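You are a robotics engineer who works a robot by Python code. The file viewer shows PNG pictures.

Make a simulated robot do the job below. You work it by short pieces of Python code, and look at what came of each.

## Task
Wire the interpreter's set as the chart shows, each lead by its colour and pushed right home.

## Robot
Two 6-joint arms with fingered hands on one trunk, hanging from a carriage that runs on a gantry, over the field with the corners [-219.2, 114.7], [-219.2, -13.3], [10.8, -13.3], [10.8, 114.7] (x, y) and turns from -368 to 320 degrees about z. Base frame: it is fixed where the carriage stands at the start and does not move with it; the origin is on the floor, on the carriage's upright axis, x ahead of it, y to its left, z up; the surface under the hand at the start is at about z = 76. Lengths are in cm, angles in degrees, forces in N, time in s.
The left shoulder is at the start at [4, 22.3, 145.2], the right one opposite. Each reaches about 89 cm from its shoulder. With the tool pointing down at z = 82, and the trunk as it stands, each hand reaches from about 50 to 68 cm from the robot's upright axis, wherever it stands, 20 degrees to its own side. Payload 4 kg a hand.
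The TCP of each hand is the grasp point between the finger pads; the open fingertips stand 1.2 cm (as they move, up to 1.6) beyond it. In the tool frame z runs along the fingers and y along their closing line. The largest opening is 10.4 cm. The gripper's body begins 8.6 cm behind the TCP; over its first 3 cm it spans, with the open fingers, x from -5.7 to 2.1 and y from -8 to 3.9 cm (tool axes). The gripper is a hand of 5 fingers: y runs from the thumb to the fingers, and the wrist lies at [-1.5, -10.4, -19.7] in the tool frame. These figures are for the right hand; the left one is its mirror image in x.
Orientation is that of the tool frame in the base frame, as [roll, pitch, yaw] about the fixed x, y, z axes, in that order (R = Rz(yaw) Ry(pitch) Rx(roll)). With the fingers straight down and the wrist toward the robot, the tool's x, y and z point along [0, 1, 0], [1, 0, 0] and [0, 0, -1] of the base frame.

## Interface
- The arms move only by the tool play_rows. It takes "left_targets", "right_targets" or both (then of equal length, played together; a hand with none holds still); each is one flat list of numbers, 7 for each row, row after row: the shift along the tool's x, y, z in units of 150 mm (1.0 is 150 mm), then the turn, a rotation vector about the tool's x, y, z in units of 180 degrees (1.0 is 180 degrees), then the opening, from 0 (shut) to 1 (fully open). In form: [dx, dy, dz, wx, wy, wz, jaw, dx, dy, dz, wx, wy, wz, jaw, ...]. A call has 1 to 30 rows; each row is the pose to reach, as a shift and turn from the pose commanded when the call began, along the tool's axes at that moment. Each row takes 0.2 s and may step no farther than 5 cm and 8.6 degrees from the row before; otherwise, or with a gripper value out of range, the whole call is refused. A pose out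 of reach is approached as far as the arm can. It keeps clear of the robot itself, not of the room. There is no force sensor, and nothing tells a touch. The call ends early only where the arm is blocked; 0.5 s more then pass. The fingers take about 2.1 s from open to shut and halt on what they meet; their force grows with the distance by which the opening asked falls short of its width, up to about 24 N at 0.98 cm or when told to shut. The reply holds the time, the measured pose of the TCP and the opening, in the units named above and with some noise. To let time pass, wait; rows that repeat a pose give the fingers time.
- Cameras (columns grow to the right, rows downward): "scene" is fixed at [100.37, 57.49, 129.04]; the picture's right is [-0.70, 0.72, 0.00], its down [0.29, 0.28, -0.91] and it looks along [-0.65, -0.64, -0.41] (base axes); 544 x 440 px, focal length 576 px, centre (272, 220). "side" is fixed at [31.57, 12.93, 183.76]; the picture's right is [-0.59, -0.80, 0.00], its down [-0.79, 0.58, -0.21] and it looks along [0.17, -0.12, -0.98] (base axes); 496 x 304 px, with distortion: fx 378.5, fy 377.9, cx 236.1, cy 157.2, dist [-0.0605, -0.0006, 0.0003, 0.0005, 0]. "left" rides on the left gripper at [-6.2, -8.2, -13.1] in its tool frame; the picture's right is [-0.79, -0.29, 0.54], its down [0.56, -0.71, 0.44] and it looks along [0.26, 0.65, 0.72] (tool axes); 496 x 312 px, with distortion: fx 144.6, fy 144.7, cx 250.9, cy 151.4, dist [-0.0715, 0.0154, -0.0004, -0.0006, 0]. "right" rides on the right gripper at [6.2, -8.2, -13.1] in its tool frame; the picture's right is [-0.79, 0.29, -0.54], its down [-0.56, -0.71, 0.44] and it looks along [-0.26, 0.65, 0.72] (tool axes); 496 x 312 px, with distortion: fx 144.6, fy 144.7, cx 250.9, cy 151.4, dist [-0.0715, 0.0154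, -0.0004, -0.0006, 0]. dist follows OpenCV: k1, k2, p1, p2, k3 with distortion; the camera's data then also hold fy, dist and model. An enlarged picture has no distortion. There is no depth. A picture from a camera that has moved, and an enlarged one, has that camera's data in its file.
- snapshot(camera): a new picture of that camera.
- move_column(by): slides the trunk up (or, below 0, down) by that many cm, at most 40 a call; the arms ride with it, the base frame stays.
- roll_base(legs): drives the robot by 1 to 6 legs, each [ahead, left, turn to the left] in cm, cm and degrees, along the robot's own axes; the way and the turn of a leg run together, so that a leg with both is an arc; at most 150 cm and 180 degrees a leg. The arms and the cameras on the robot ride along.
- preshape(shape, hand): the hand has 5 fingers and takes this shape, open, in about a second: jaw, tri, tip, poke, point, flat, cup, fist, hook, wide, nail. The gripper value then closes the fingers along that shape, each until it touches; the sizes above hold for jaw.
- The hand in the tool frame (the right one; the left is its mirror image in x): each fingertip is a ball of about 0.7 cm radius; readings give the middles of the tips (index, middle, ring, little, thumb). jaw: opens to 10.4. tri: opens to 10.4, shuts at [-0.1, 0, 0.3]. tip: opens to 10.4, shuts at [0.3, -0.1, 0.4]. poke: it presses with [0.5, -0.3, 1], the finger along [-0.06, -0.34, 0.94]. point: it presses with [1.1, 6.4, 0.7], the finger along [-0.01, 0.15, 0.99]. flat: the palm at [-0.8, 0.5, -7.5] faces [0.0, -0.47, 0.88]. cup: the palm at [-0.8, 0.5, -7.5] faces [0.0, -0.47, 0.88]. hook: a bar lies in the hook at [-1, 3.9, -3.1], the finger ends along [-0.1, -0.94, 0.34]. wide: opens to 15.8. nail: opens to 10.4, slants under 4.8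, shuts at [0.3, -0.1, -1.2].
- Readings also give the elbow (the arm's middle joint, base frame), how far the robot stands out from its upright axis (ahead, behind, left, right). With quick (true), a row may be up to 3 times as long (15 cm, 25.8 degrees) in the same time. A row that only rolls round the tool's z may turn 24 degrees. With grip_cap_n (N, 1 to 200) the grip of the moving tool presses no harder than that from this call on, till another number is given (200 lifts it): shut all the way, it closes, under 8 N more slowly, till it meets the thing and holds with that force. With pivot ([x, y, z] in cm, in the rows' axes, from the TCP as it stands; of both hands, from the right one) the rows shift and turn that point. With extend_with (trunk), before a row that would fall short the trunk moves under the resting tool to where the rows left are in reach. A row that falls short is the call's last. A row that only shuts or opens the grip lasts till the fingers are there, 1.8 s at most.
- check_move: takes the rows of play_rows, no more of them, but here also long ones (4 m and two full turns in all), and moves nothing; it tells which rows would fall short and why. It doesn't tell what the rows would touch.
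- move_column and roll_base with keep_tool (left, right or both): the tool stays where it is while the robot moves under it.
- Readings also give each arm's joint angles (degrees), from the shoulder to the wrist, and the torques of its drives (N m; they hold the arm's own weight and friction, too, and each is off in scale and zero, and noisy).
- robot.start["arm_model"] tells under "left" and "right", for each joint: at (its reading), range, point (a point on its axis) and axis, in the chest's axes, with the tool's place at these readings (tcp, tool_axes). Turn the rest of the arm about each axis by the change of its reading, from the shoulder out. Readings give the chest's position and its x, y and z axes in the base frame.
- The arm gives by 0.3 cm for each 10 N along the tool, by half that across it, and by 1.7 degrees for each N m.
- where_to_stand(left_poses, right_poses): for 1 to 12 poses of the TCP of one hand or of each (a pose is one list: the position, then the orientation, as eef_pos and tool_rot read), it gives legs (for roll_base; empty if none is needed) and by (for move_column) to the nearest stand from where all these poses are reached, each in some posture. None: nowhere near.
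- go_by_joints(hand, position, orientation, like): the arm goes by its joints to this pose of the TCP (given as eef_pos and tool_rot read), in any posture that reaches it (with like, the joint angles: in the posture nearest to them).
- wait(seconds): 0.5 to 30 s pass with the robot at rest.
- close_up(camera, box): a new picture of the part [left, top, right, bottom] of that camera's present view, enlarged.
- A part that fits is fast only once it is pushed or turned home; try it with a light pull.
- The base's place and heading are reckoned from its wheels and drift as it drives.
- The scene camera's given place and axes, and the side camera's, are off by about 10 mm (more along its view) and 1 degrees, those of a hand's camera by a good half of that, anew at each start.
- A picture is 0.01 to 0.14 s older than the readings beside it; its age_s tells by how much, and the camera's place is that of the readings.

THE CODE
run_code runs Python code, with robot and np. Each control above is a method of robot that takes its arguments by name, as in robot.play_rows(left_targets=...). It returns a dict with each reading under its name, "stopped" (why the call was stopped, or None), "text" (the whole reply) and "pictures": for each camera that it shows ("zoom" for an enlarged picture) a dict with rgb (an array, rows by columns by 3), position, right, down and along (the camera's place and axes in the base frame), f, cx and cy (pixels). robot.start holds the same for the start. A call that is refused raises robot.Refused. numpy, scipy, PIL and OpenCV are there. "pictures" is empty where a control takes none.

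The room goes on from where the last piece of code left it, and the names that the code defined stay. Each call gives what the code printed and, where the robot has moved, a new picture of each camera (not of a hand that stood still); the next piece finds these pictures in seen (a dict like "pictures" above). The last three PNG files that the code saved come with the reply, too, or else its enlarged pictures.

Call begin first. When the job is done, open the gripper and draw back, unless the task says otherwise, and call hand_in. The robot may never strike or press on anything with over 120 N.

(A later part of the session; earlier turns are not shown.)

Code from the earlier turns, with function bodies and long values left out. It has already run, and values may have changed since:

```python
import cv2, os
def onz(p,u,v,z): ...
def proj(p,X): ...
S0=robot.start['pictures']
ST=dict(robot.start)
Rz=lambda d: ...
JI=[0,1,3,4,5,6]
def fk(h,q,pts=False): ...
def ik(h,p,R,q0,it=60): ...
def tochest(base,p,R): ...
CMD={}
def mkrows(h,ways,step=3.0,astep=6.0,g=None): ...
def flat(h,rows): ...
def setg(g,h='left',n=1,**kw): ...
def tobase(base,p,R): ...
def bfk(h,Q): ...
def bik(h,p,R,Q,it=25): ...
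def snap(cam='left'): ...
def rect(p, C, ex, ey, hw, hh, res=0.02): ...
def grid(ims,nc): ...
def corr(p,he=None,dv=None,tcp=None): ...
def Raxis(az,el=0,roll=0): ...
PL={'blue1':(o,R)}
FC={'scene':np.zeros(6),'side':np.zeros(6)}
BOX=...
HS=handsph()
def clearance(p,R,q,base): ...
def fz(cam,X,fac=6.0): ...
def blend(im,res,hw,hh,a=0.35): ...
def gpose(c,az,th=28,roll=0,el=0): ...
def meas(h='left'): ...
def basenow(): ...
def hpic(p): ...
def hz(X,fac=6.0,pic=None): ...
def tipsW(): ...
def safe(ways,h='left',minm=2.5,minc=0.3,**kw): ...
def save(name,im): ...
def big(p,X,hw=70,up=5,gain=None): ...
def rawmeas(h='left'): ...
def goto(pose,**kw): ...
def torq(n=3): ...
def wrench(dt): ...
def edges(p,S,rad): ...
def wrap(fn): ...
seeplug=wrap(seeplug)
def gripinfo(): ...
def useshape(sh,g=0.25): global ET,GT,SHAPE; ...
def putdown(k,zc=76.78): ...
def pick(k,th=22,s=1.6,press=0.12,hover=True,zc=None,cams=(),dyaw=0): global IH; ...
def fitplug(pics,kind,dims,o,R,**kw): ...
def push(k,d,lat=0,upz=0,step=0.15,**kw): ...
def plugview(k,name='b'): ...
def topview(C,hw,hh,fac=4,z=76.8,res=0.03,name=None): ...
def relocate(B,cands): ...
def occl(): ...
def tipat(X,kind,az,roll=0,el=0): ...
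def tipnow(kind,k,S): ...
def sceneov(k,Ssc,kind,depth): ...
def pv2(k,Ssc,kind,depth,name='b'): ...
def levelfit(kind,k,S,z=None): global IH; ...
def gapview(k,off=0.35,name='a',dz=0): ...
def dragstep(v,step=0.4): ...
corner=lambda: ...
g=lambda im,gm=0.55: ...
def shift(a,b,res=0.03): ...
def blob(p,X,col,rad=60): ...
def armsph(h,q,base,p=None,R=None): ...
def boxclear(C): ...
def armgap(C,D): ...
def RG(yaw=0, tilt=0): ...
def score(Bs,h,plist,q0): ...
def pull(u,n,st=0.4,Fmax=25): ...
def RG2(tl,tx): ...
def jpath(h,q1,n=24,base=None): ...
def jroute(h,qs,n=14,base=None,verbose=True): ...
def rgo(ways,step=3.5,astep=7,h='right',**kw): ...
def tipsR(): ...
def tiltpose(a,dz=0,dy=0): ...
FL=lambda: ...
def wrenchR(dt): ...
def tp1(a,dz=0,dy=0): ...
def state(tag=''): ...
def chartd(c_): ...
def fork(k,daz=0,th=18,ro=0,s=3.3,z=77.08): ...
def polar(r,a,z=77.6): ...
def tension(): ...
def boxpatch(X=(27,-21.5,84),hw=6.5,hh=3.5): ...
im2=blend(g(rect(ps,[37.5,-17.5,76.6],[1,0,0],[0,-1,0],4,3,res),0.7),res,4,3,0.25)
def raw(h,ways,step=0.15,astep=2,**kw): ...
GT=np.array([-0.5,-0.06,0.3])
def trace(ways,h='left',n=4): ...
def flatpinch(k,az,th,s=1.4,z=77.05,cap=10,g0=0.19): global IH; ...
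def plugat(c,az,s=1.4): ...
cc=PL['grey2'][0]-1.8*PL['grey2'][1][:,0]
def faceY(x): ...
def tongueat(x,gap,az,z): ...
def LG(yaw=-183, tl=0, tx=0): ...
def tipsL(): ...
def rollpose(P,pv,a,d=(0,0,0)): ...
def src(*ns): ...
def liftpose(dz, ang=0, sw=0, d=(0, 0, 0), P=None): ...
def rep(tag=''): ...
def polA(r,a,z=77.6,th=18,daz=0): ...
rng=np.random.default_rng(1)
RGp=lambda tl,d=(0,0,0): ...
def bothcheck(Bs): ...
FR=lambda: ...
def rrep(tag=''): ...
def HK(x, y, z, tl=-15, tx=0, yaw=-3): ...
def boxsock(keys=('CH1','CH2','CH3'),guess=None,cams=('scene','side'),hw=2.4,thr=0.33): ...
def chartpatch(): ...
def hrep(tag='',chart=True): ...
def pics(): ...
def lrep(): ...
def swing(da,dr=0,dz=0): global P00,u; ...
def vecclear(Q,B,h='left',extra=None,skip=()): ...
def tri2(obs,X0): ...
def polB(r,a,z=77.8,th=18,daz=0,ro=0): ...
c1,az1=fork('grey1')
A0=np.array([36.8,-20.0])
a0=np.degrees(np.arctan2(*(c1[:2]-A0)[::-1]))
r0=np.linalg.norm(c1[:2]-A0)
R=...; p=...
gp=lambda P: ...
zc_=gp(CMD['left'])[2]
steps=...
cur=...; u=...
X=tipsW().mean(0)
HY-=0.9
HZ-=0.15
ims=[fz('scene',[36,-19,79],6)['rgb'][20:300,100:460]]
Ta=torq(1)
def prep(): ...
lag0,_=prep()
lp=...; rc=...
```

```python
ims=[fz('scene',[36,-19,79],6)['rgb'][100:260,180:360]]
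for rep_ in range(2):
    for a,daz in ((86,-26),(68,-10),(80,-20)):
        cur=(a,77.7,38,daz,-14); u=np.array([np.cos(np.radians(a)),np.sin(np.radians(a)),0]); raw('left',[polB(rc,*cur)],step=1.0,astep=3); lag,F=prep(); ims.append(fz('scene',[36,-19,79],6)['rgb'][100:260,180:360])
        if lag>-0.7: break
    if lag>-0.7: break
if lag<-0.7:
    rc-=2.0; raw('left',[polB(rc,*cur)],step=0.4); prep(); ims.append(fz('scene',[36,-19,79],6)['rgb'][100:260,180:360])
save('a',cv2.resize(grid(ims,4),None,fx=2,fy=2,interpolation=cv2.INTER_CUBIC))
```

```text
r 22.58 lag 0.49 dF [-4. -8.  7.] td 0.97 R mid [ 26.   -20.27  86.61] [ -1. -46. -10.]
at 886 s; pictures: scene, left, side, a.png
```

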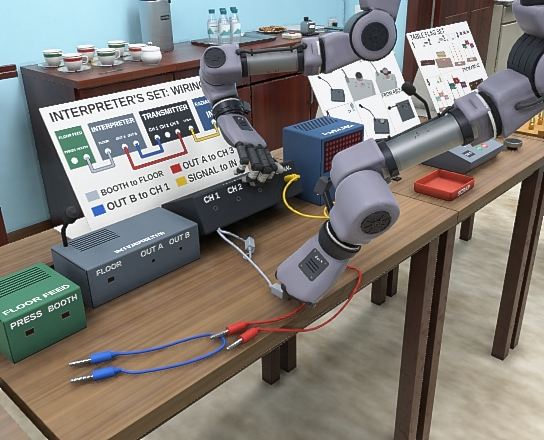

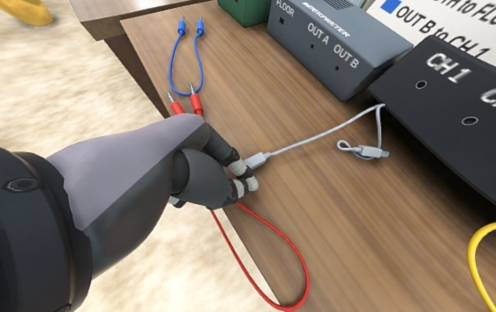

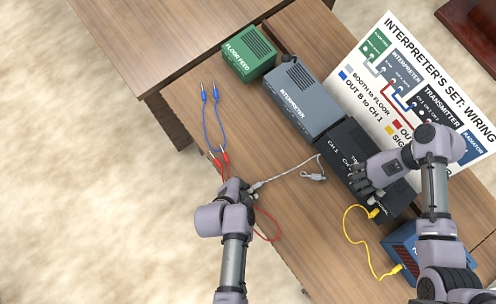

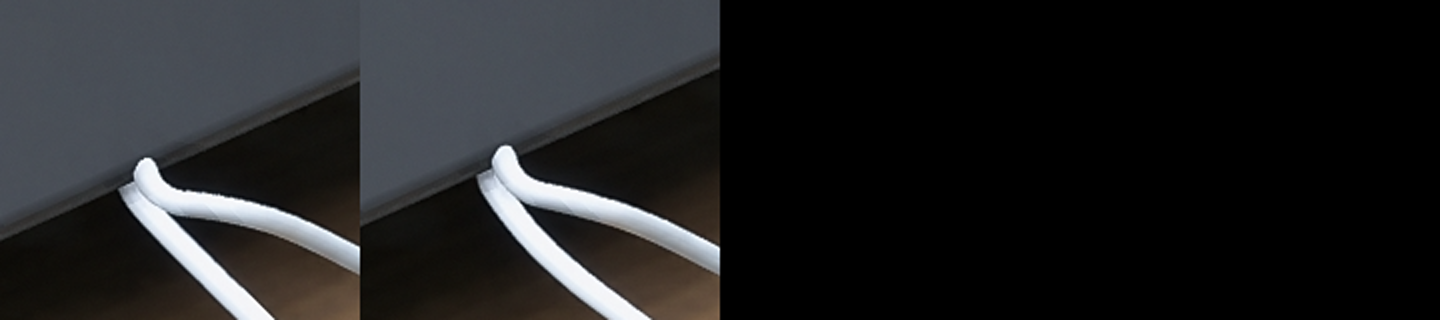

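```python
p,R=CMD['left']; raw('left',[(p+[0,-1,5],R)],step=1.0); setg(0.2,n=2,grip_cap_n=200)
HY+=0.6; raw('right',[HK(26,HY,HZ,-17,0,0)],step=0.3); hrep()
B=np.array(basenow(),float); TH=np.radians(21.5); RB0=np.array([-29.5,76.2])
def tiltbox(c_):   # distance to the tipped transmitter
    y=c_[...,1]-RB0[0]; z=c_[...,2]-RB0[1]; L=np.stack([c_[...,0]-26.1,y*np.cos(TH)+z*np.sin(TH)-6,-y*np.sin(TH)+z*np.cos(TH)-3.85],-1)
    q=np.abs(L)-[14,6,3.85]; return np.linalg.norm(np.maximum(q,0),axis=-1)+np.minimum(q.max(-1),0)
FS=[(-0.6,0.9,-1.5,0.9),(-0.9,2.0,-3.2,1.0),(0,-1.3,-1.5,0.9),(0,-2.6,-3,1.0),(1.1,2.6,-3.6,1.0),(2.8,2.4,-4.2,1.0),(4.4,2.0,-5.0,1.0)]
def reachset(X,azs,ths,ros,q0s=([-15,0,0,83,26,-43,27],[-12,5,0,64,97,-80,128])):
    par=np.array([(a,t,r) for a in azs for t in ths for r in ros],float); P=[gpose(X,*x) for x in par]
    pp=np.array([x[0] for x in P]); RR=np.array([x[1] for x in P]); BRt=Rz(B[2]).T; out=[]
    for q0_ in q0s:
        Q,err,mg,sv,Pj=bik('left',(pp-B[[0,1,3]])@BRt.T,BRt@RR,np.tile(np.array(q0_,float),(len(par),1)))
        d,_,_=vecclear(Q,B,extra=FS[4:],skip=('trans',))
        for s in list(HS)+FS: d=np.minimum(d,tiltbox(pp+RR@np.array(s[:3]))-s[3])
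        for i in np.where((err<0.2)&(Q[:,1]>-9)&(mg>3)&(d>0.2)&(sv>0.8))[0]: out.append((par[i].astype(int).tolist(),np.round(Q[i][JI]).astype(int).tolist(),round(float(d[i]),1),round(float(sv[i]),1)))
    return out
for X in ([33.4,-15.5,77.1],[34,-18.0,77.1],[36.7,-17.6,81.6],[36.3,-17.0,79.5]):
    o=reachset(X,range(-200,-40,10),range(10,80,10),range(-40,61,10)); print(X,len(o)); 
    for x in sorted(o,key=lambda x:abs(x[0][2])+0.3*x[0][1])[:6]: print('   ',x)
```

```text
lag [-0.01  2.3  -0.15] F [ -3. -36.  -6.] idx [-20.19  86.37] mid [-20.03  86.28] tool y [3.55, 3.7, 2.98] chart [0. 0.] L [-15.  12.  15.]
[33.4, -15.5, 77.1] 27
    ([-180, 30, 20], [6, -7, 54, 64, -53, -66], 0.4, 5.1)
    ([-180, 40, 20], [20, -4, 30, 75, -58, -73], 0.2, 1.4)
    ([-170, 40, 20], [8, -5, 47, 74, -52, -64], 0.3, 3.9)
    ([-160, 40, 20], [2, -6, 56, 76, -44, -60], 0.3, 4.4)
    ([-190, 10, 30], [1, -6, 59, 77, -48, -93], 1.1, 4.9)
    ([-190, 20, 30], [8, -4, 48, 78, -55, -89], 0.4, 4.0)
[34, -18.0, 77.1] 7
    ([-140, 40, 30], [1, -6, 45, 122, -34, -100], 0.5, 2.4)
    ([-130, 40, 30], [-1, -7, 42, 142, -33, -117], 0.2, 2.5)
    ([-170, 10, 40], [2, -5, 44, 120, -41, -126], 0.2, 2.7)
    ([-160, 10, 40], [-1, -7, 43, 136, -37, -140], 0.3, 2.7)
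    ([-170, 20, 40], [9, -3, 33, 115, -49, -118], 0.2, 1.7)
    ([-160, 20, 40], [4, -5, 39, 126, -42, -124], 0.4, 2.3)
[36.7, -17.6, 81.6] 91
    ([-140, 70, 0], [7, -3, 52, 80, -49, -22], 0.6, 4.1)
    ([-130, 70, 0], [0, -5, 60, 81, -40, -19], 0.6, 4.1)
    ([-120, 70, 0], [-4, -7, 65, 83, -31, -18], 0.6, 3.4)
    ([-140, 70, 0], [7, -3, 52, 80, -49, -22], 0.6, 4.1)
    ([-130, 70, 0], [0, -5, 60, 81, -40, -19], 0.6, 4.1)
    ([-120, 70, 0], [-4, -7, 65, 83, -31, -18], 0.6, 3.4)
[36.3, -17.0, 79.5] 44
    ([-150, 50, 10], [3, -6, 60, 65, -45, -33], 0.5, 5.0)
    ([-150, 50, 10], [3, -6, 60, 65, -45, -33], 0.5, 5.0)
    ([-160, 40, 20], [3, -6, 60, 70, -46, -52], 0.6, 5.0)
    ([-190, 10, 30], [2, -6, 63, 73, -49, -86], 0.3, 5.4)
    ([-160, 50, 20], [12, -2, 43, 84, -53, -59], 0.5, 3.1)
    ([-150, 50, 20], [4, -3, 54, 85, -44, -55], 0.8, 3.9)
at 890 s; pictures: scene, left, side, 2556_zoom.png
```

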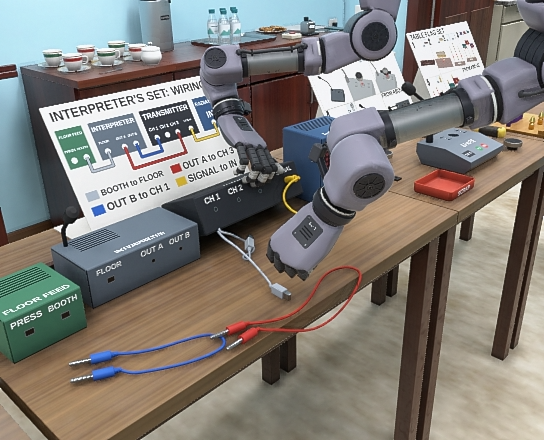

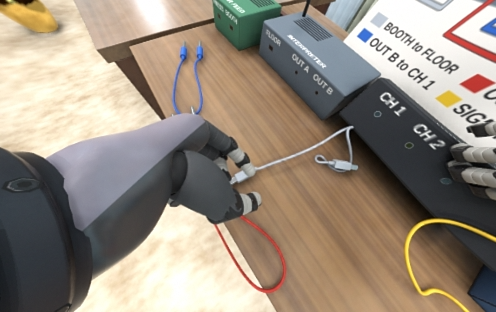

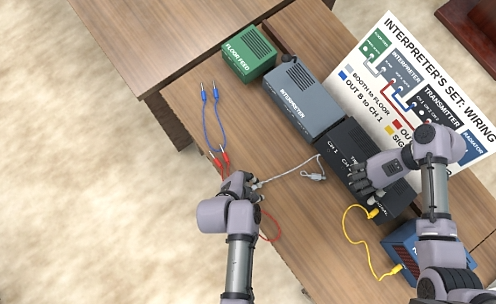

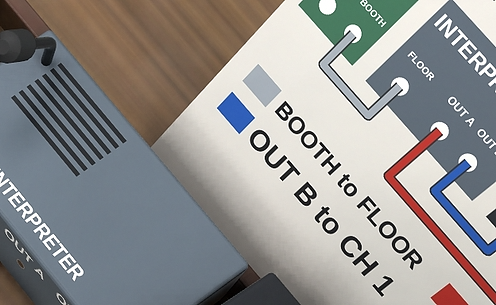

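```python
T=np.array([36.6,-19.6,80.4]); BOX['plugs']=([31,-18,76],[37,-12,77.9]); BOX['redp']=([50,0.5,76],[57,6.2,77.6])
N=1500000; Q=rng.uniform([-35,-8,0,15,-160,-110,-170],[45,25,0,110,160,110,170],(N,7))
p,R,P,A=bfk('left',Q); BR=Rz(B[2]); p=p@BR.T+B[[0,1,3]]; R=BR@R; cp=p+R@np.array([-6.2,-8.2,-13.1])
k=(cp[:,2]<82.5)&(cp[:,2]>78.8)&(cp[:,1]<4)&(cp[:,1]>-14)&(cp[:,0]>18)&(cp[:,0]<58); Q,p,R,cp=Q[k],p[k],R[k],cp[k]
d=T-cp; dist=np.linalg.norm(d,axis=1); dt=np.einsum('nji,nj->ni',R,d); w_=dt@[0.26,0.65,0.72]; uu=250.9+144.6*(dt@[-0.79,-0.29,0.54])/w_; vv=151.4+144.7*(dt@[0.56,-0.71,0.44])/w_
ang=np.degrees(np.arcsin((-d@np.array([0,np.sin(TH),-np.cos(TH)]))/dist))
k=(w_>0)&(uu>290)&(uu<480)&(vv>15)&(vv<295)&(ang>10); print(len(Q),k.sum())
dcl,_,_=vecclear(Q[k],B,extra=[(0,0,0.3,1.2)]+FS); kk=np.where(k)[0][dcl>0.8]; print(len(kk))
for lo,hi in ((18,30),(30,38),(38,46),(46,58)):
    k2=kk[(cp[kk,0]>lo)&(cp[kk,0]<hi)]
    for i in k2[np.argsort(-ang[k2]/dist[k2])[:3]]: print(i,np.round(Q[i][JI]),'cam',np.round(cp[i],1),'tcp',np.round(p[i]),'graze',round(ang[i]),'dist',round(dist[i]),round(uu[i]),round(vv[i]))
```

```text
6904 613
205
5358 [   1.   -0.   26.  152. -102.  141.] cam [28.8  0.3 80. ] tcp [36. -8. 92.] graze 21 dist 21 420 171
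3464 [ -9.  -4.  42. 157. -90. 122.] cam [27.6 -0.3 80.7] tcp [35. -8. 93.] graze 19 dist 21 409 116
5520 [  -0.   -6.   21.  158. -106.  113.] cam [25.2 -1.4 80.1] tcp [32. -8. 94.] graze 19 dist 22 438 129
2698 [  7.   1.  37. 153. -37. 168.] cam [37.1 -4.1 79.5] tcp [ 50. -14.  79.] graze 25 dist 16 297 18
2386 [ 10.  -6.  36. 137. -68. 130.] cam [ 37.4 -10.6  81.7] tcp [ 42. -23.  92.] graze 14 dist 9 352 71
874 [  6.  -1.  27. 156. -82. 149.] cam [33.  -3.3 79.8] tcp [ 43. -13.  89.] graze 23 dist 17 360 119
2319 [ 10.  -1.  31. 150. -72. 131.] cam [39.4 -6.3 80.4] tcp [ 47. -18.  90.] graze 21 dist 14 321 29
1780 [  3.  -2.  40. 150. -71. 120.] cam [38.8 -4.7 80.7] tcp [ 45. -16.  91.] graze 20 dist 15 313 32
3178 [ 22.  -5.  23.  57. -92. 120.] cam [43.7 -4.5 79.6] tcp [ 28. -11.  81.] graze 22 dist 17 366 293
595 [ 19.   0.  31.  83. -86. 134.] cam [46.3 -3.1 79.8] tcp [ 36. -15.  84.] graze 20 dist 19 290 184
4958 [ 11.   4.  40. 103. -87. 117.] cam [47.  -1.2 81. ] tcp [ 38. -13.  88.] graze 17 dist 21 302 129
4641 [ 21.   5.  20. 111. -95. 111.] cam [48.  -1.8 81.5] tcp [ 41. -14.  91.] graze 15 dist 21 304 95
at 890 s; pictures: none, as the robot has not moved
```

```python
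def q7(q): return np.array([q[0],q[1],0,q[2],q[3],q[4],q[5]],float)
def upq(q,d=15): q=np.array(q,float); q[3]+=d; return q
qn=np.array(ST['left_joint angles'],float)
V1=q7([10,4,41,103,-87,122]); V2=q7([3,-1,39,146,-74,128]); V3=q7([-9,-3,42,152,-90,128])
for v in (V1,V2,V3):
    P=tobase(B,*fk('left',v)); print(np.round(P[0]+P[1]@[-6.2,-8.2,-13.1],1),np.round(P[0]),clearance(*P,v,B))
W,cl,ag=jroute('left',[upq(qn,8),q7([-8,8,75,95,-80,115]),upq(V1,10),V1],n=10)
UV=[]
def under(name):
    pic=snap(); P=hpic(pic); print('uv',np.round(proj(P,T))); pu=hz(T,6,pic); UV.append(pu)
    save(name,big(pu,T,hw=130,up=3.5,gain=0.6)['rgb'])
if cl[0]>0.8 and ag[0]>3:
    rgo(W,h='left',step=3,astep=7); under('a')
    W,cl,ag=jroute('left',[upq((V1+V2)/2,3),V2],n=8)
    if cl[0]>0.6 and ag[0]>3:
        rgo(W,h='left',step=3,astep=7); under('b')
        W,cl,ag=jroute('left',[upq((V3+V2)/2,3),V3],n=8)
        if cl[0]>0.6 and ag[0]>3: rgo(W,h='left',step=3,astep=7); under('c')
```

```text
[46.3 -0.9 80.7] [ 38. -13.  88.] (2.0, 'cam', 'table')
[37.1 -3.7 79.9] [ 43. -15.  90.] (0.9, 'cam', 'table')
[26.8  1.  79.9] [34. -8. 92.] (0.8, 'cam', 'table')
route (2.0, 'cam', 'table') (10.4, 'hand', 'hand') [[39.0, 1.0, 83.0], [40.0, 0.0, 86.0], [42.0, -1.0, 88.0], [38.0, -4.0, 86.0], [35.0, -7.0, 88.0], [37.0, -8.0, 91.0], [39.0, -12.0, 91.0], [40.0, -15.0, 93.0], [40.0, -15.0, 91.0], [39.0, -14.0, 90.0]] [ 38. -13.  88.]
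left [ 38.21 -13.34  88.02] [11.2, 3.8, 0.0, 39.1, 103.0, -87.3, 121.2]
uv [302. 137.]
route (0.9, 'cam', 'table') (8.0, 'hand', 'hand') [[38.0, -14.0, 89.0], [40.0, -16.0, 91.0], [41.0, -16.0, 92.0], [42.0, -16.0, 91.0]] [ 43. -15.  90.]
left [ 42.99 -15.3   90.4 ] [3.9, -1.1, 0.0, 37.8, 145.8, -74.5, 127.8]
uv [318.  83.]
route (0.8, 'cam', 'table') (7.9, 'hand', 'hand') [[42.0, -15.0, 91.0], [40.0, -14.0, 92.0], [38.0, -12.0, 93.0], [36.0, -10.0, 92.0]] [34. -8. 92.]
left [33.81 -8.   92.09] [-8.5, -3.0, 0.0, 41.7, 151.6, -90.0, 128.0]
uv [381. 148.]
at 911 s; pictures: scene, left, side, a.png, b.png, c.png
```

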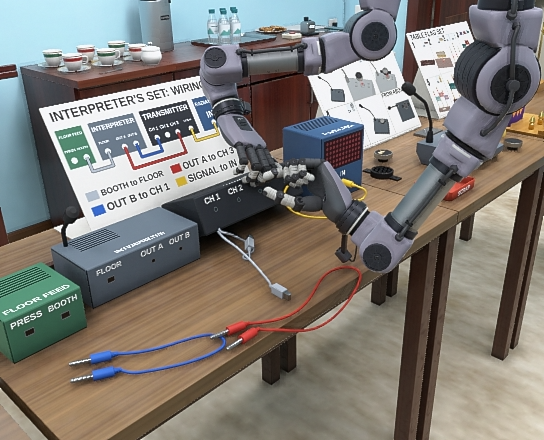

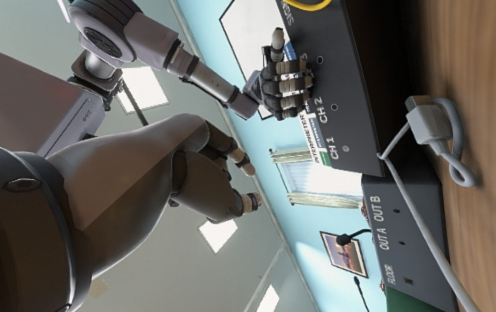

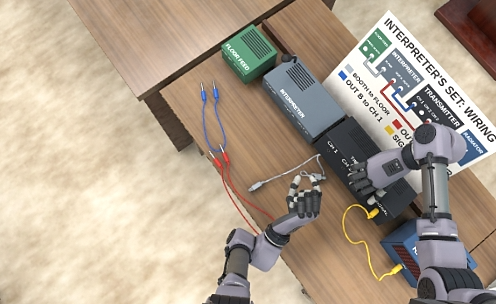

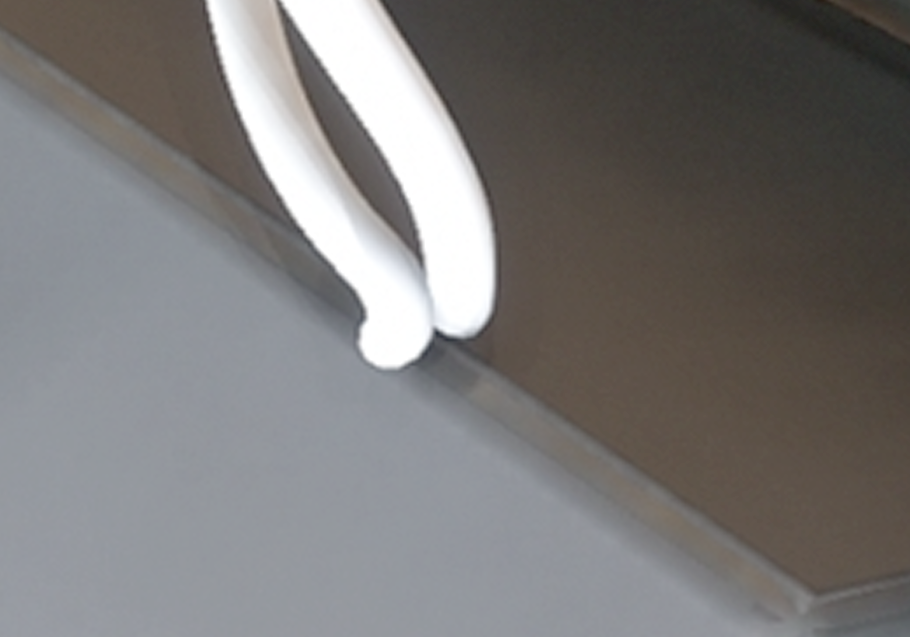

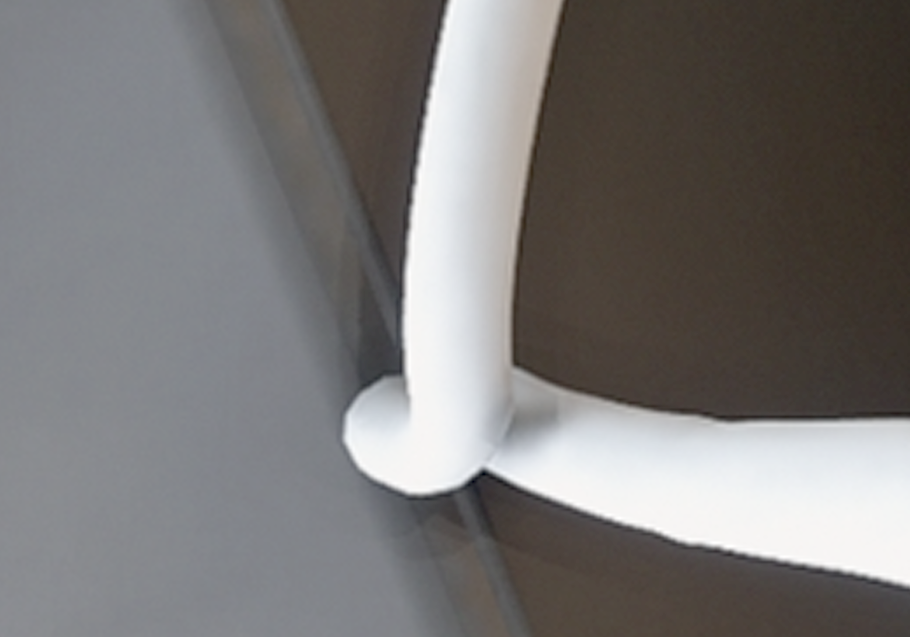

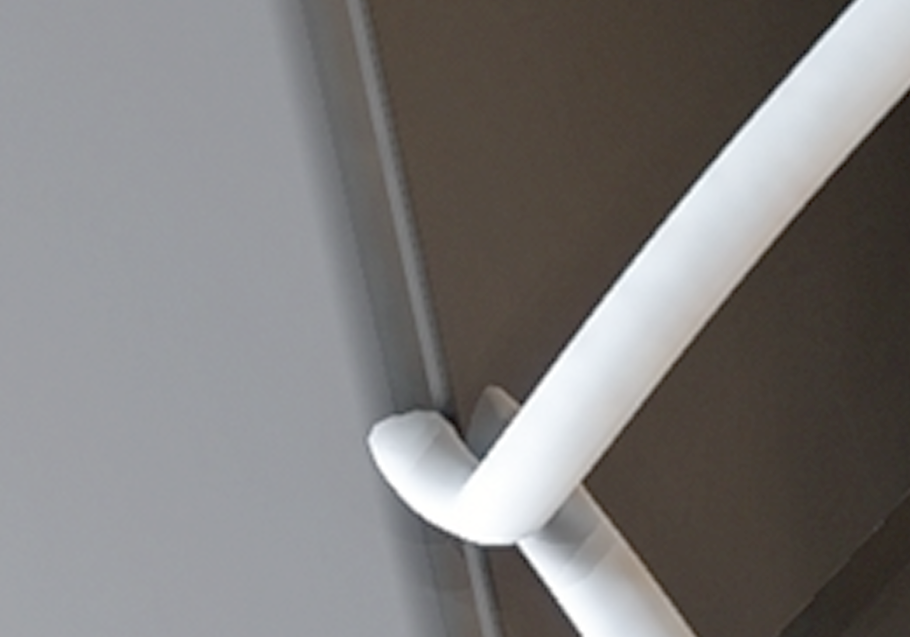

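```python
p0=corr(S0['side'],FC['side']); p1=corr(S0['scene'],FC['scene'])
save('a',blend(rect(p0,[48,-10,76.4],[1,0,0],[0,-1,0],30,18,0.05),0.05,30,18,0.2)); save('b',blend(rect(p1,[48,-10,76.4],[1,0,0],[0,-1,0],30,18,0.05),0.05,30,18,0.2))
import glob; fs=sorted(glob.glob('*_zoom.png')+glob.glob('**/*_zoom.png',recursive=True)); print(len(fs),fs[:5])
```

```text
781 ['pics/002_zoom.png', 'pics/003_zoom.png', 'pics/004_zoom.png', 'pics/005_zoom.png', 'pics/006_zoom.png']
at 911 s; pictures: a.png, b.png
```

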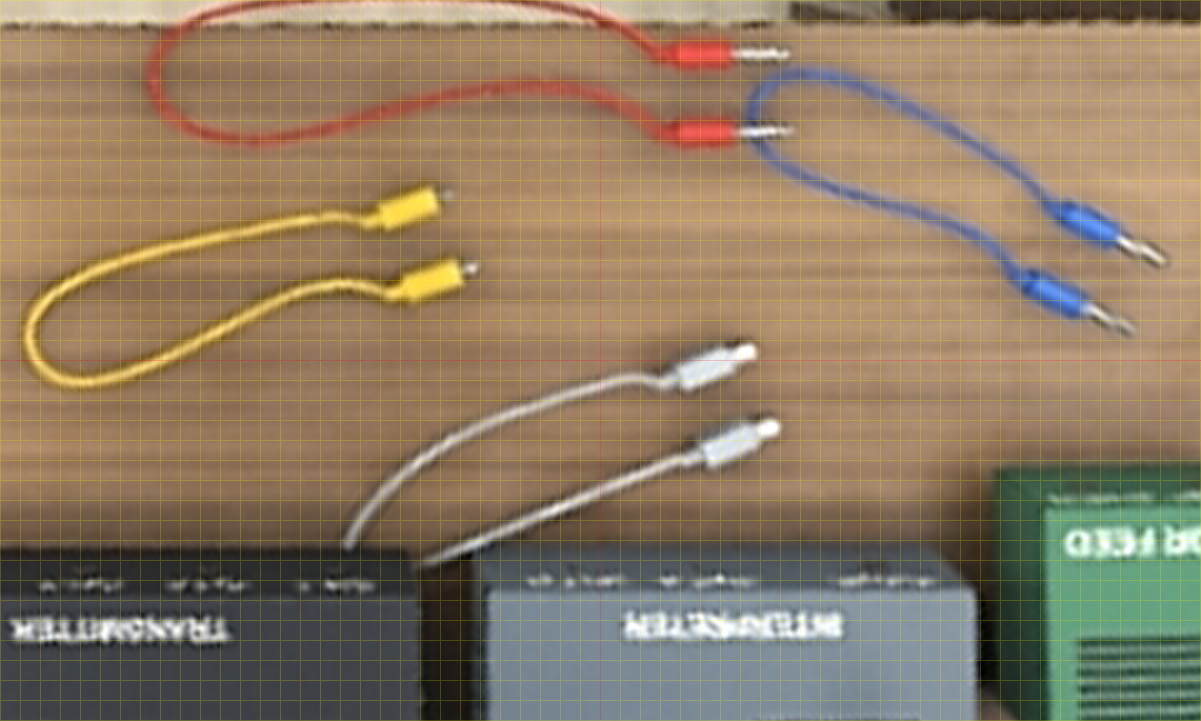

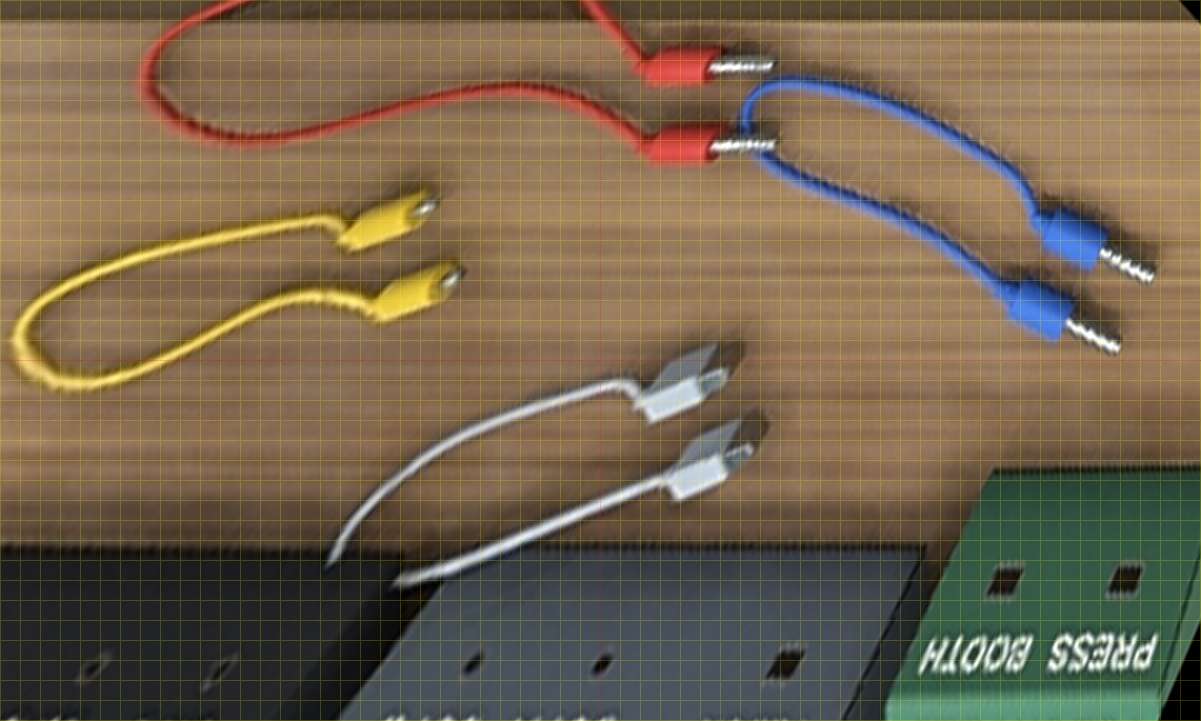

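```python
Ph=gpose([41,-1,84],-118,34,-5); qh,e=ik('left',*tochest(basenow(),*Ph),q7([-16,-4,90,21,-45,27])); print(np.round(qh),e)
W,cl,ag=jroute('left',[upq(V3,12),q7([-8,8,72,95,-80,115]),upq(qh,6),qh],n=10)
if cl[0]>0.6 and ag[0]>3:
    rgo(W,h='left',step=3,astep=7); hrep()
    print(HY,HZ)
    for dy,dz in [(-0.2,0.4),(-0.2,0.4),(-0.2,0.35),(-0.2,0.3)]:
        HY+=dy; HZ+=dz; raw('right',[HK(26,HY,HZ,-17,0,0)],step=0.25); m=hrep(str((round(HY,2),round(HZ,2))))
        if m>0.1: break
    save('a',fz('scene',[29,-20,83],3.5)['rgb']); save('b',fz('side',[32,-22,82],2.5)['rgb'])
```

```text
[-24.  -8.   0. 100.  10. -41.  29.] 0.012428255087572412
route (1.2, 'cam', 'table') (9.5, 'hand', 'hand') [[34.0, -9.0, 93.0], [35.0, -9.0, 95.0], [36.0, -10.0, 98.0], [35.0, -11.0, 97.0], [34.0, -9.0, 93.0], [35.0, -7.0, 88.0], [36.0, -6.0, 85.0], [42.0, -3.0, 87.0], [43.0, -2.0, 87.0], [42.0, -1.0, 85.0]] [41. -1. 84.]
left [41.26 -0.46 84.1 ] [-23.3, -8.5, 0.0, 99.3, 9.6, -40.8, 29.1]
 lag [-0.04  2.24 -0.01] F [ -1. -34.  -7.] idx [-20.36  86.5 ] mid [-20.1   86.42] tool y [3.44, 3.7, 3.09] chart [0. 0.] L [-19.  12.  18.]
-22.299999999999994 86.35
(-22.5, 86.75) lag [-0.03  2.33 -0.14] F [ -1. -35.  -3.] idx [-20.33  86.83] mid [-20.21  86.68] tool y [3.57, 3.7, 3.06] chart [0. 0.] L [-18.  10.  16.]
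(-22.7, 87.15) lag [ 0.03  2.2  -0.14] F [ -3. -35.  -1.] idx [-20.66  87.23] mid [-20.54  87.08] tool y [3.57, 3.7, 3.06] chart [0. 0.] L [-18.  11.  16.]
(-22.9, 87.5) lag [-0.12  2.06  0.01] F [ -1. -34.  -5.] idx [-21.    87.73] mid [-20.88  87.58] tool y [3.57, 3.7, 3.04] chart [0. 0.] L [-18.  12.  17.]
(-23.1, 87.8) lag [-0.08  2.02  0.01] F [ -1. -34.  -6.] idx [-21.24  88.03] mid [-21.12  87.88] tool y [3.57, 3.7, 3.04] chart [0. 0.] L [-17.  10.  15.]
at 931 s; pictures: scene, right, left, side, a.png, b.png
```

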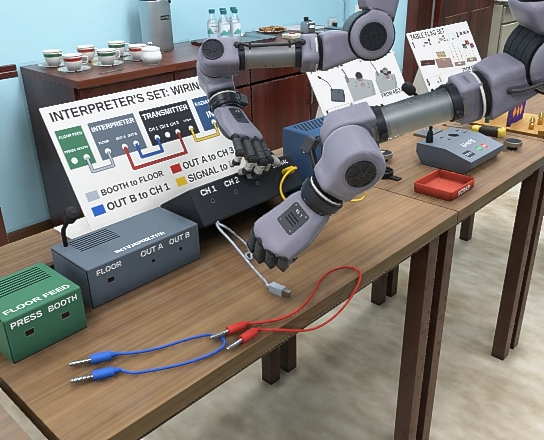

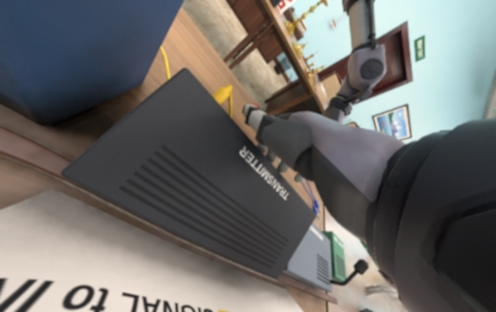

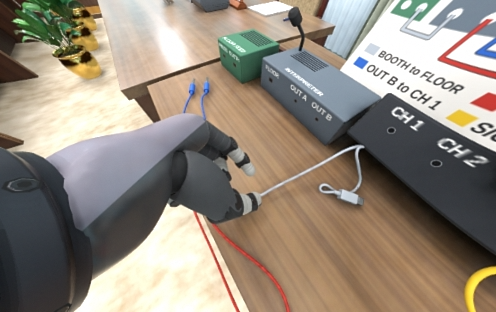

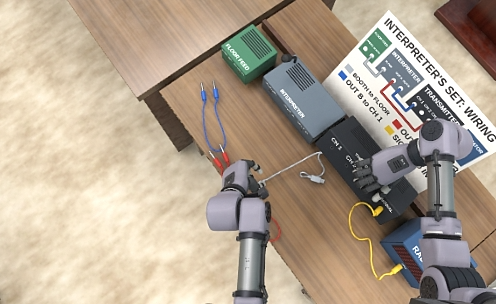

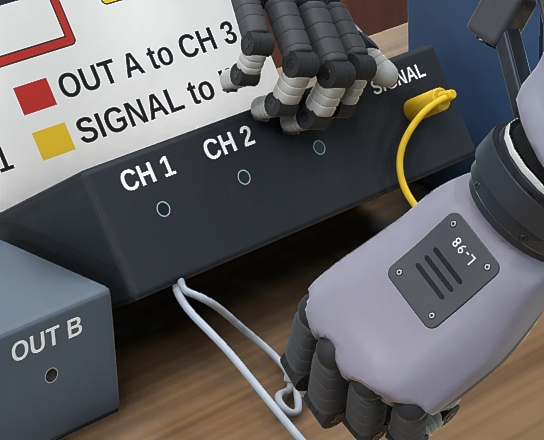

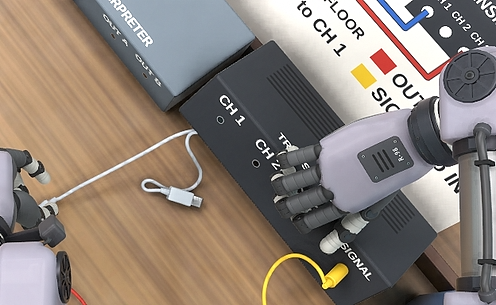

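```python
def px(p,uv): return (p,uv)
pa=fz('scene',[29,-20,83],3.5); pb=fz('side',[32,-22,82],2.5)
print('CH1',tri2([(pa,(163.5,209)),(pb,(220,120))],[36,-21,85])); print('CH2',tri2([(pa,(244,177.5)),(pb,(255.5,164.5))],[30,-21,85])); print('E',tri2([(pa,(181,281)),(pb,(195,131))],[36,-19,82]))
pc=fz('scene',[40,0,77],6); save('b',pc['rgb'])
print(np.round(onz(pc,(272,220),77),2) if 0 else '')
PL['grey1']=(np.array([39.6,1.3,76.9]),Raxis(85))
save('a',blend(rect(fz('scene',[40,-1,77],5),[40,-1,76.9],[1,0,0],[0,-1,0],6,6,0.02),0.02,6,6,0.25))
```

```text
CH1 (array([ 36.28, -20.74,  85.94]), array([-0.5, -0.1, -0.2,  0.9]))
CH2 (array([ 30.26, -20.76,  85.87]), array([-0.1, -0. , -0.1,  0.3]))
E (array([ 37.04, -18.79,  82.49]), array([-0.8, -0.2, -0.3,  1.8]))
at 931 s; pictures: b.png, a.png
```

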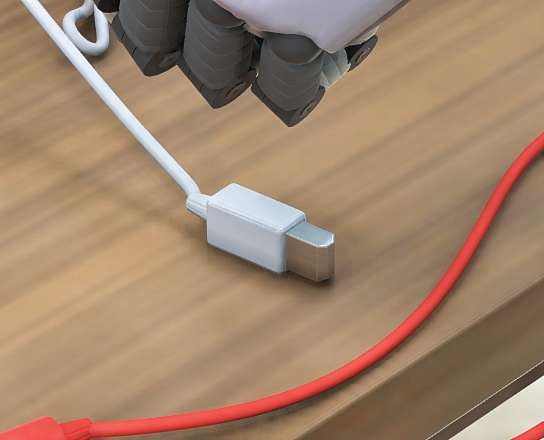

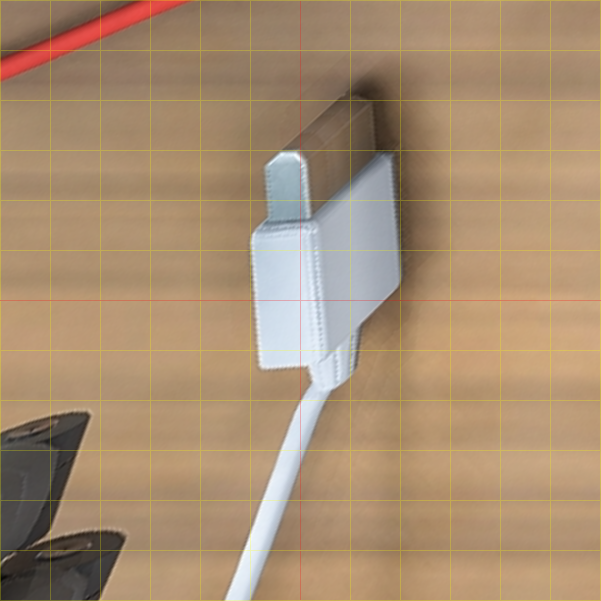

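```python
BOX.pop('plugs',None); BOX['trans']=([12,-33,70],[40.8,-18.5,89.5]); BOX['rhand']=([16,-32,82],[31,-14.5,99])
PL['grey1']=(np.array([40.55,1.0,76.95]),Raxis(91))
P=gpose([42,4.0,81.5],-120,36,-8); trace([P]); safe([P],minc=1.0)
ims=seeplug('grey1',[],sp=(.6,.6,.05),sr=(1,1,4)); save('a',np.hstack([cv2.resize(i,(400,400)) for i in ims]))
c=PL['grey1'][0]-3.4*PL['grey1'][1][:,0]; c[2]=77.15
for az,th,ro in [(-115,34,-6),(-118,30,-6),(-120,28,-8),(-122,26,-5),(-112,38,-8)]: print(az,th,ro,end=' '); trace([gpose(c+[0,0,2.2],az,th,ro),gpose(c,az,th,ro)])
```

```text
err 0.0 min [-25.  -3.  97.  17. -41.  27.] max [-24.   2.  98.  23. -40.  29.] step 7 (4.9, 'hand', 'redp')
sim: margin 6.9 err 0.0 q [-25.   2.  97.  23. -40.  27.] clear (4.9, 'hand', 'redp')
fit score 45 [70] | grey1 [40.57  1.19 76.96] (93.7, -0.1) moved [0.02 0.19 0.01]
-115 34 -6 err 0.0 min [-23.  -9.  81.   7. -38.  28.] max [-18.  -2.  94.  18. -28.  33.] step 6 (0.4, 'hand', 'table')
-118 30 -6 err 0.17 min [-23. -10.  81.   3. -39.  28.] max [-17.  -3.  94.  17. -31.  31.] step 7 (0.9, 'hand', 'table')
-120 28 -8 err 0.38 min [-22. -10.  81.   2. -40.  27.] max [-16.  -3.  94.  16. -34.  30.] step 7 (1.1, 'hand', 'table')
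-122 26 -5 err 1.08 min [-23. -10.  81.   0. -39.  26.] max [-17.  -3.  94.  16. -31.  27.] step 8 (1.4, 'hand', 'table')
-112 38 -8 err 0.0 min [-23.  -8.  81.  11. -38.  29.] max [-18.  -2.  94.  20. -28.  36.] step 6 (-0.1, 'hand', 'table')
at 932 s; pictures: scene, left, side, a.png
```

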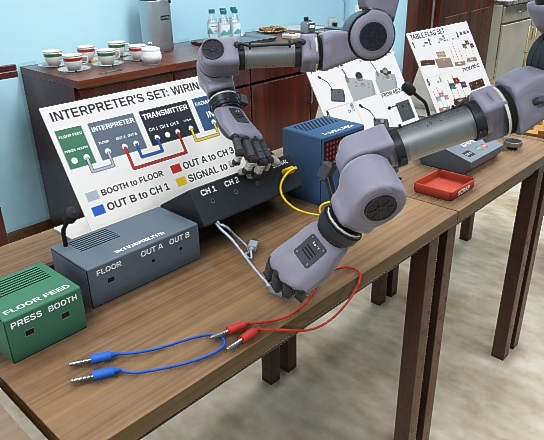

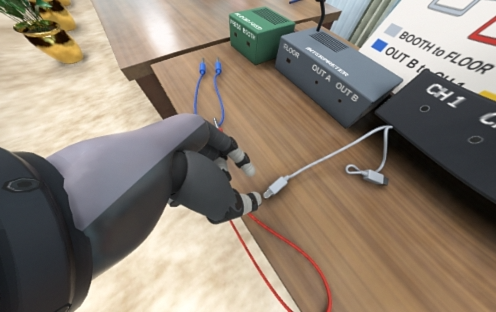

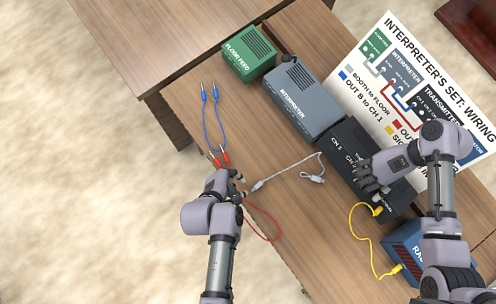

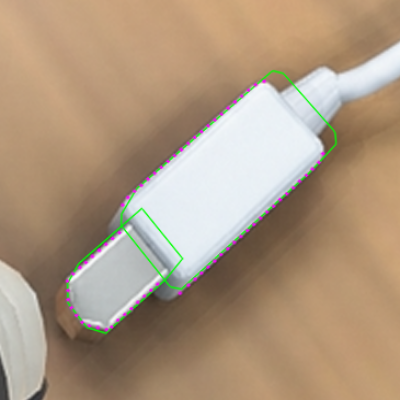

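```python
c=PL['grey1'][0]-1.2*PL['grey1'][1][:,0]; c[2]=77.15
ways=[gpose(c+[0,0,2.2],-114,33,-4),gpose(c,-114,33,-4)]; trace(ways)
setg(0.24,n=2,grip_cap_n=200); goto(ways[0],minc=0.5); im1=hz(c,4)['rgb']; safe([ways[1]],step=0.6,minc=0.2)
setg(0.0,n=3,grip_cap_n=5); setg(0.0,n=2,grip_cap_n=8); snap(); print(ST['left_finger_gap'],np.round(tipsW(),2)); im2=hz(c,4)['rgb']
save('a',np.hstack([im1,im2]))
```

```text
err 0.01 min [-24.  -8.  83.   7. -35.  29.] max [-21.  -3.  93.  16. -25.  33.] step 9 (0.6, 'hand', 'table')
sim: margin 1.9 err 0.01 q [-23.  -8.  89.   7. -29.  33.] clear (2.8, 'hand', 'table')
Traceback (most recent call last):
  File "code259", line 3, in <module>
    setg(0.24,n=2,grip_cap_n=200); goto(ways[0],minc=0.5); im1=hz(c,4)['rgb']; safe([ways[1]],step=0.6,minc=0.2)
                                   ~~~~^^^^^^^^^^^^^^^^^^
  File "code56", line 15, in goto
    kw.pop('tol',None); kw.pop('n',None); safe([pose],**kw); snap(); p,R=meas()
                                          ~~~~^^^^^^^^^^^^^
  File "code51", line 4, in safe
    if me>0.3 or mm<minm or LAST['cl'][0]<minc: raise Abort('not moved')
                                                ^^^^^^^^^^^^^^^^^^^^^^^^
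Abort: not moved
at 933 s; pictures: scene, left, side
```

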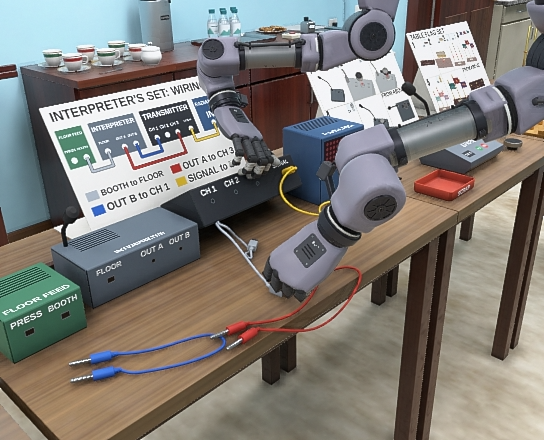

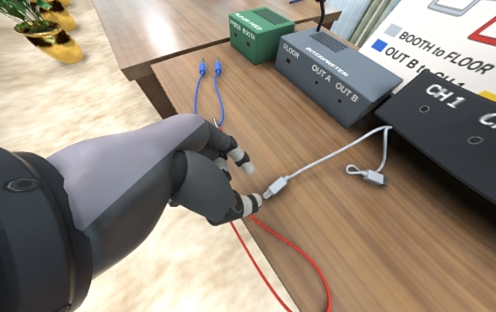

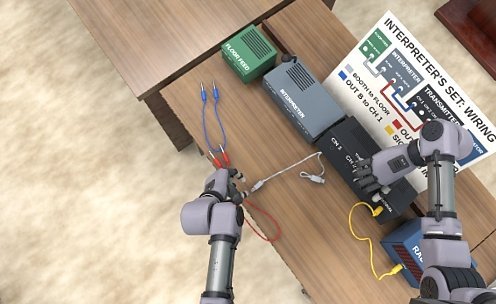

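```python
ways=[gpose(c+[0,0,2.2],-118,34,-4),gpose(c,-118,34,-4)]; trace(ways)
goto(ways[0],minc=0.5,minm=1.5); im1=hz(c,4)['rgb']; safe([ways[1]],step=0.6,minc=0.2,minm=1.5)
setg(0.0,n=3,grip_cap_n=5); setg(0.0,n=2,grip_cap_n=8); snap(); print(ST['left_finger_gap'],np.round(tipsW(),2)); im2=hz(c,4)['rgb']
save('a',np.hstack([im1,im2]))
```

```text
err 0.0 min [-23.  -6.  83.  14. -36.  25.] max [-20.  -2.  93.  19. -28.  26.] step 6 (0.5, 'hand', 'table')
sim: margin 3.8 err 0.0 q [-22.  -6.  89.  14. -31.  26.] clear (2.7, 'hand', 'table')
sim: margin 3.8 err 0.0 q [-22.  -6.  89.  14. -31.  26.] clear (2.7, 'hand', 'table')
sim: margin 4.3 err 0.0 q [-20.  -6.  83.  16. -28.  25.] clear (0.5, 'hand', 'table')
0.7 [[41.48 -0.5  77.03]
 [39.56  0.81 77.27]]
at 938 s; pictures: scene, left, side, a.png
```

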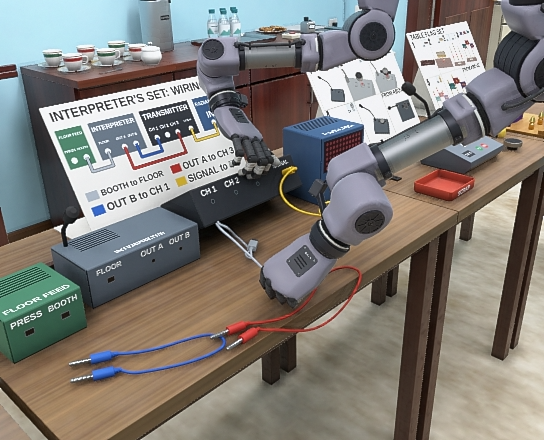

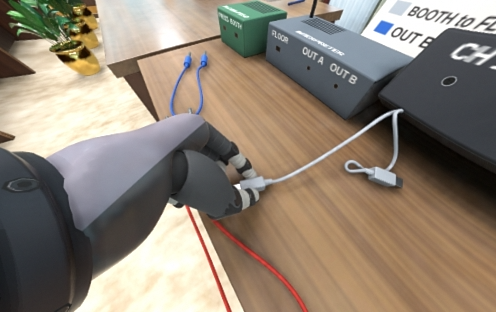

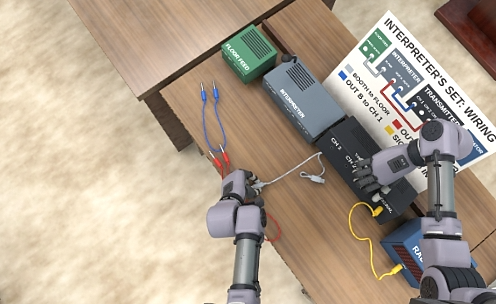

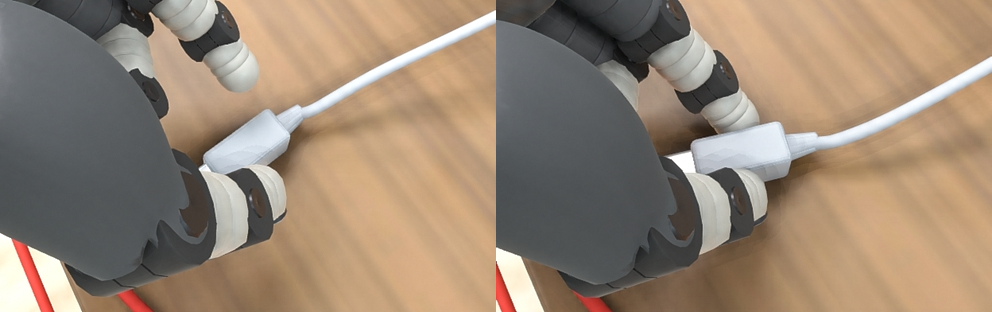

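```python
A0=np.array([36.9,-19.4])
ways=[gpose(c+[0,-0.2,0.8],-118,34,-4),polB(19.5,65,77.9,34,-8,-3),polB(19.4,52,77.9,34,0,-2),polB(19.4,52,77.15,34,0,-2)]
safe(ways,step=1.0,astep=4,minc=0.2,minm=1.5); setg(0.24,n=2,grip_cap_n=200)
cc=gp(CMD['left']); safe([gpose(cc+[1.5,2.0,3.5],-128,22,0)],step=1.0,minc=0.2)
for dy,dz in [(-0.2,0.3),(-0.2,0.3),(-0.2,0.25)]:
    HY+=dy; HZ+=dz; raw('right',[HK(26,HY,HZ,-17,0,0)],step=0.25); m=hrep(str((round(HY,2),round(HZ,2))))
PL['grey1']=(np.r_[cc[:2]+1.3*np.array([np.cos(np.radians(52)),np.sin(np.radians(52))]),76.95],Raxis(52))
ims=seeplug('grey1',[],sp=(.6,.6,.3),sr=(1,1,8)); save('a',np.hstack([cv2.resize(i,(400,400)) for i in ims]))
save('b',fz('side',[32,-22,82],2.5)['rgb'])
```

```text
sim: margin 3.9 err 0.01 q [ -5.   1.  72.  32. -34.   9.] clear (-0.9, 'hand', 'redp')
Traceback (most recent call last):
  File "code261", line 3, in <module>
    safe(ways,step=1.0,astep=4,minc=0.2,minm=1.5); setg(0.24,n=2,grip_cap_n=200)
    ~~~~^^^^^^^^^^^^^^^^^^^^^^^^^^^^^^^^^^^^^^^^^
  File "code51", line 4, in safe
    if me>0.3 or mm<minm or LAST['cl'][0]<minc: raise Abort('not moved')
                                                ^^^^^^^^^^^^^^^^^^^^^^^^
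Abort: not moved
at 938 s; pictures: none, as the robot has not moved
```

```python
ways=[gpose(c+[0,-0.4,1.6],-118,34,-4),polB(19.5,70,78.9,32,-10,-3),polB(19.4,60,78.9,27,-5,-2),polB(19.4,50,78.6,22,0,0),polB(19.4,50,77.15,22,0,0)]
safe(ways,step=1.0,astep=4,minc=0.2,minm=1.5); setg(0.24,n=2,grip_cap_n=200)
cc=gp(CMD['left']); safe([gpose(cc+[1.5,2.0,3.5],-130,22,0)],step=1.0,minc=0.2)
for dy,dz in [(-0.2,0.3),(-0.2,0.3),(-0.2,0.25)]:
    HY+=dy; HZ+=dz; raw('right',[HK(26,HY,HZ,-17,0,0)],step=0.25); m=hrep(str((round(HY,2),round(HZ,2))))
PL['grey1']=(np.r_[cc[:2]+1.3*np.array([np.cos(np.radians(50)),np.sin(np.radians(50))]),76.95],Raxis(50))
ims=seeplug('grey1',[],sp=(.6,.6,.3),sr=(1,1,8)); save('a',np.hstack([cv2.resize(i,(400,400)) for i in ims]))
save('b',fz('side',[32,-22,82],2.5)['rgb'])
```

```text
sim: margin 3.5 err 0.0 q [ -5.  -4.  72.  10. -31.  15.] clear (0.8, 'hand', 'redp')
sim: margin 7.2 err 0.0 q [ -8.  -1.  82.  12. -38.  16.] clear (2.4, 'hand', 'redp')
(-23.3, 88.1) lag [ 0.    1.98 -0.01] F [ -0. -33.  -6.] idx [-21.48  88.24] mid [-21.34  88.12] tool y [3.57, 3.72, 3.02] chart [0. 0.] L [-8.  7.  7.]
(-23.5, 88.4) lag [0.17 1.8  0.09] F [ -0. -32.  -8.] idx [-21.95  88.81] mid [-21.84  88.63] tool y [3.48, 3.6, 3.02] chart [0. 0.] L [-9.  8. 11.]
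(-23.7, 88.65) lag [0.07 1.91 0.07] F [ -2. -32.  -7.] idx [-21.9   88.99] mid [-21.85  88.91] tool y [3.63, 3.69, 3.02] chart [0. 0.] L [-8.  7.  8.]
fit score 14 [38] | grey1 [49.86 -3.45 76.9 ] (54.1, -0.0) moved [-0.35  0.1  -0.05]
at 948 s; pictures: scene, right, left, side, a.png, b.png
```

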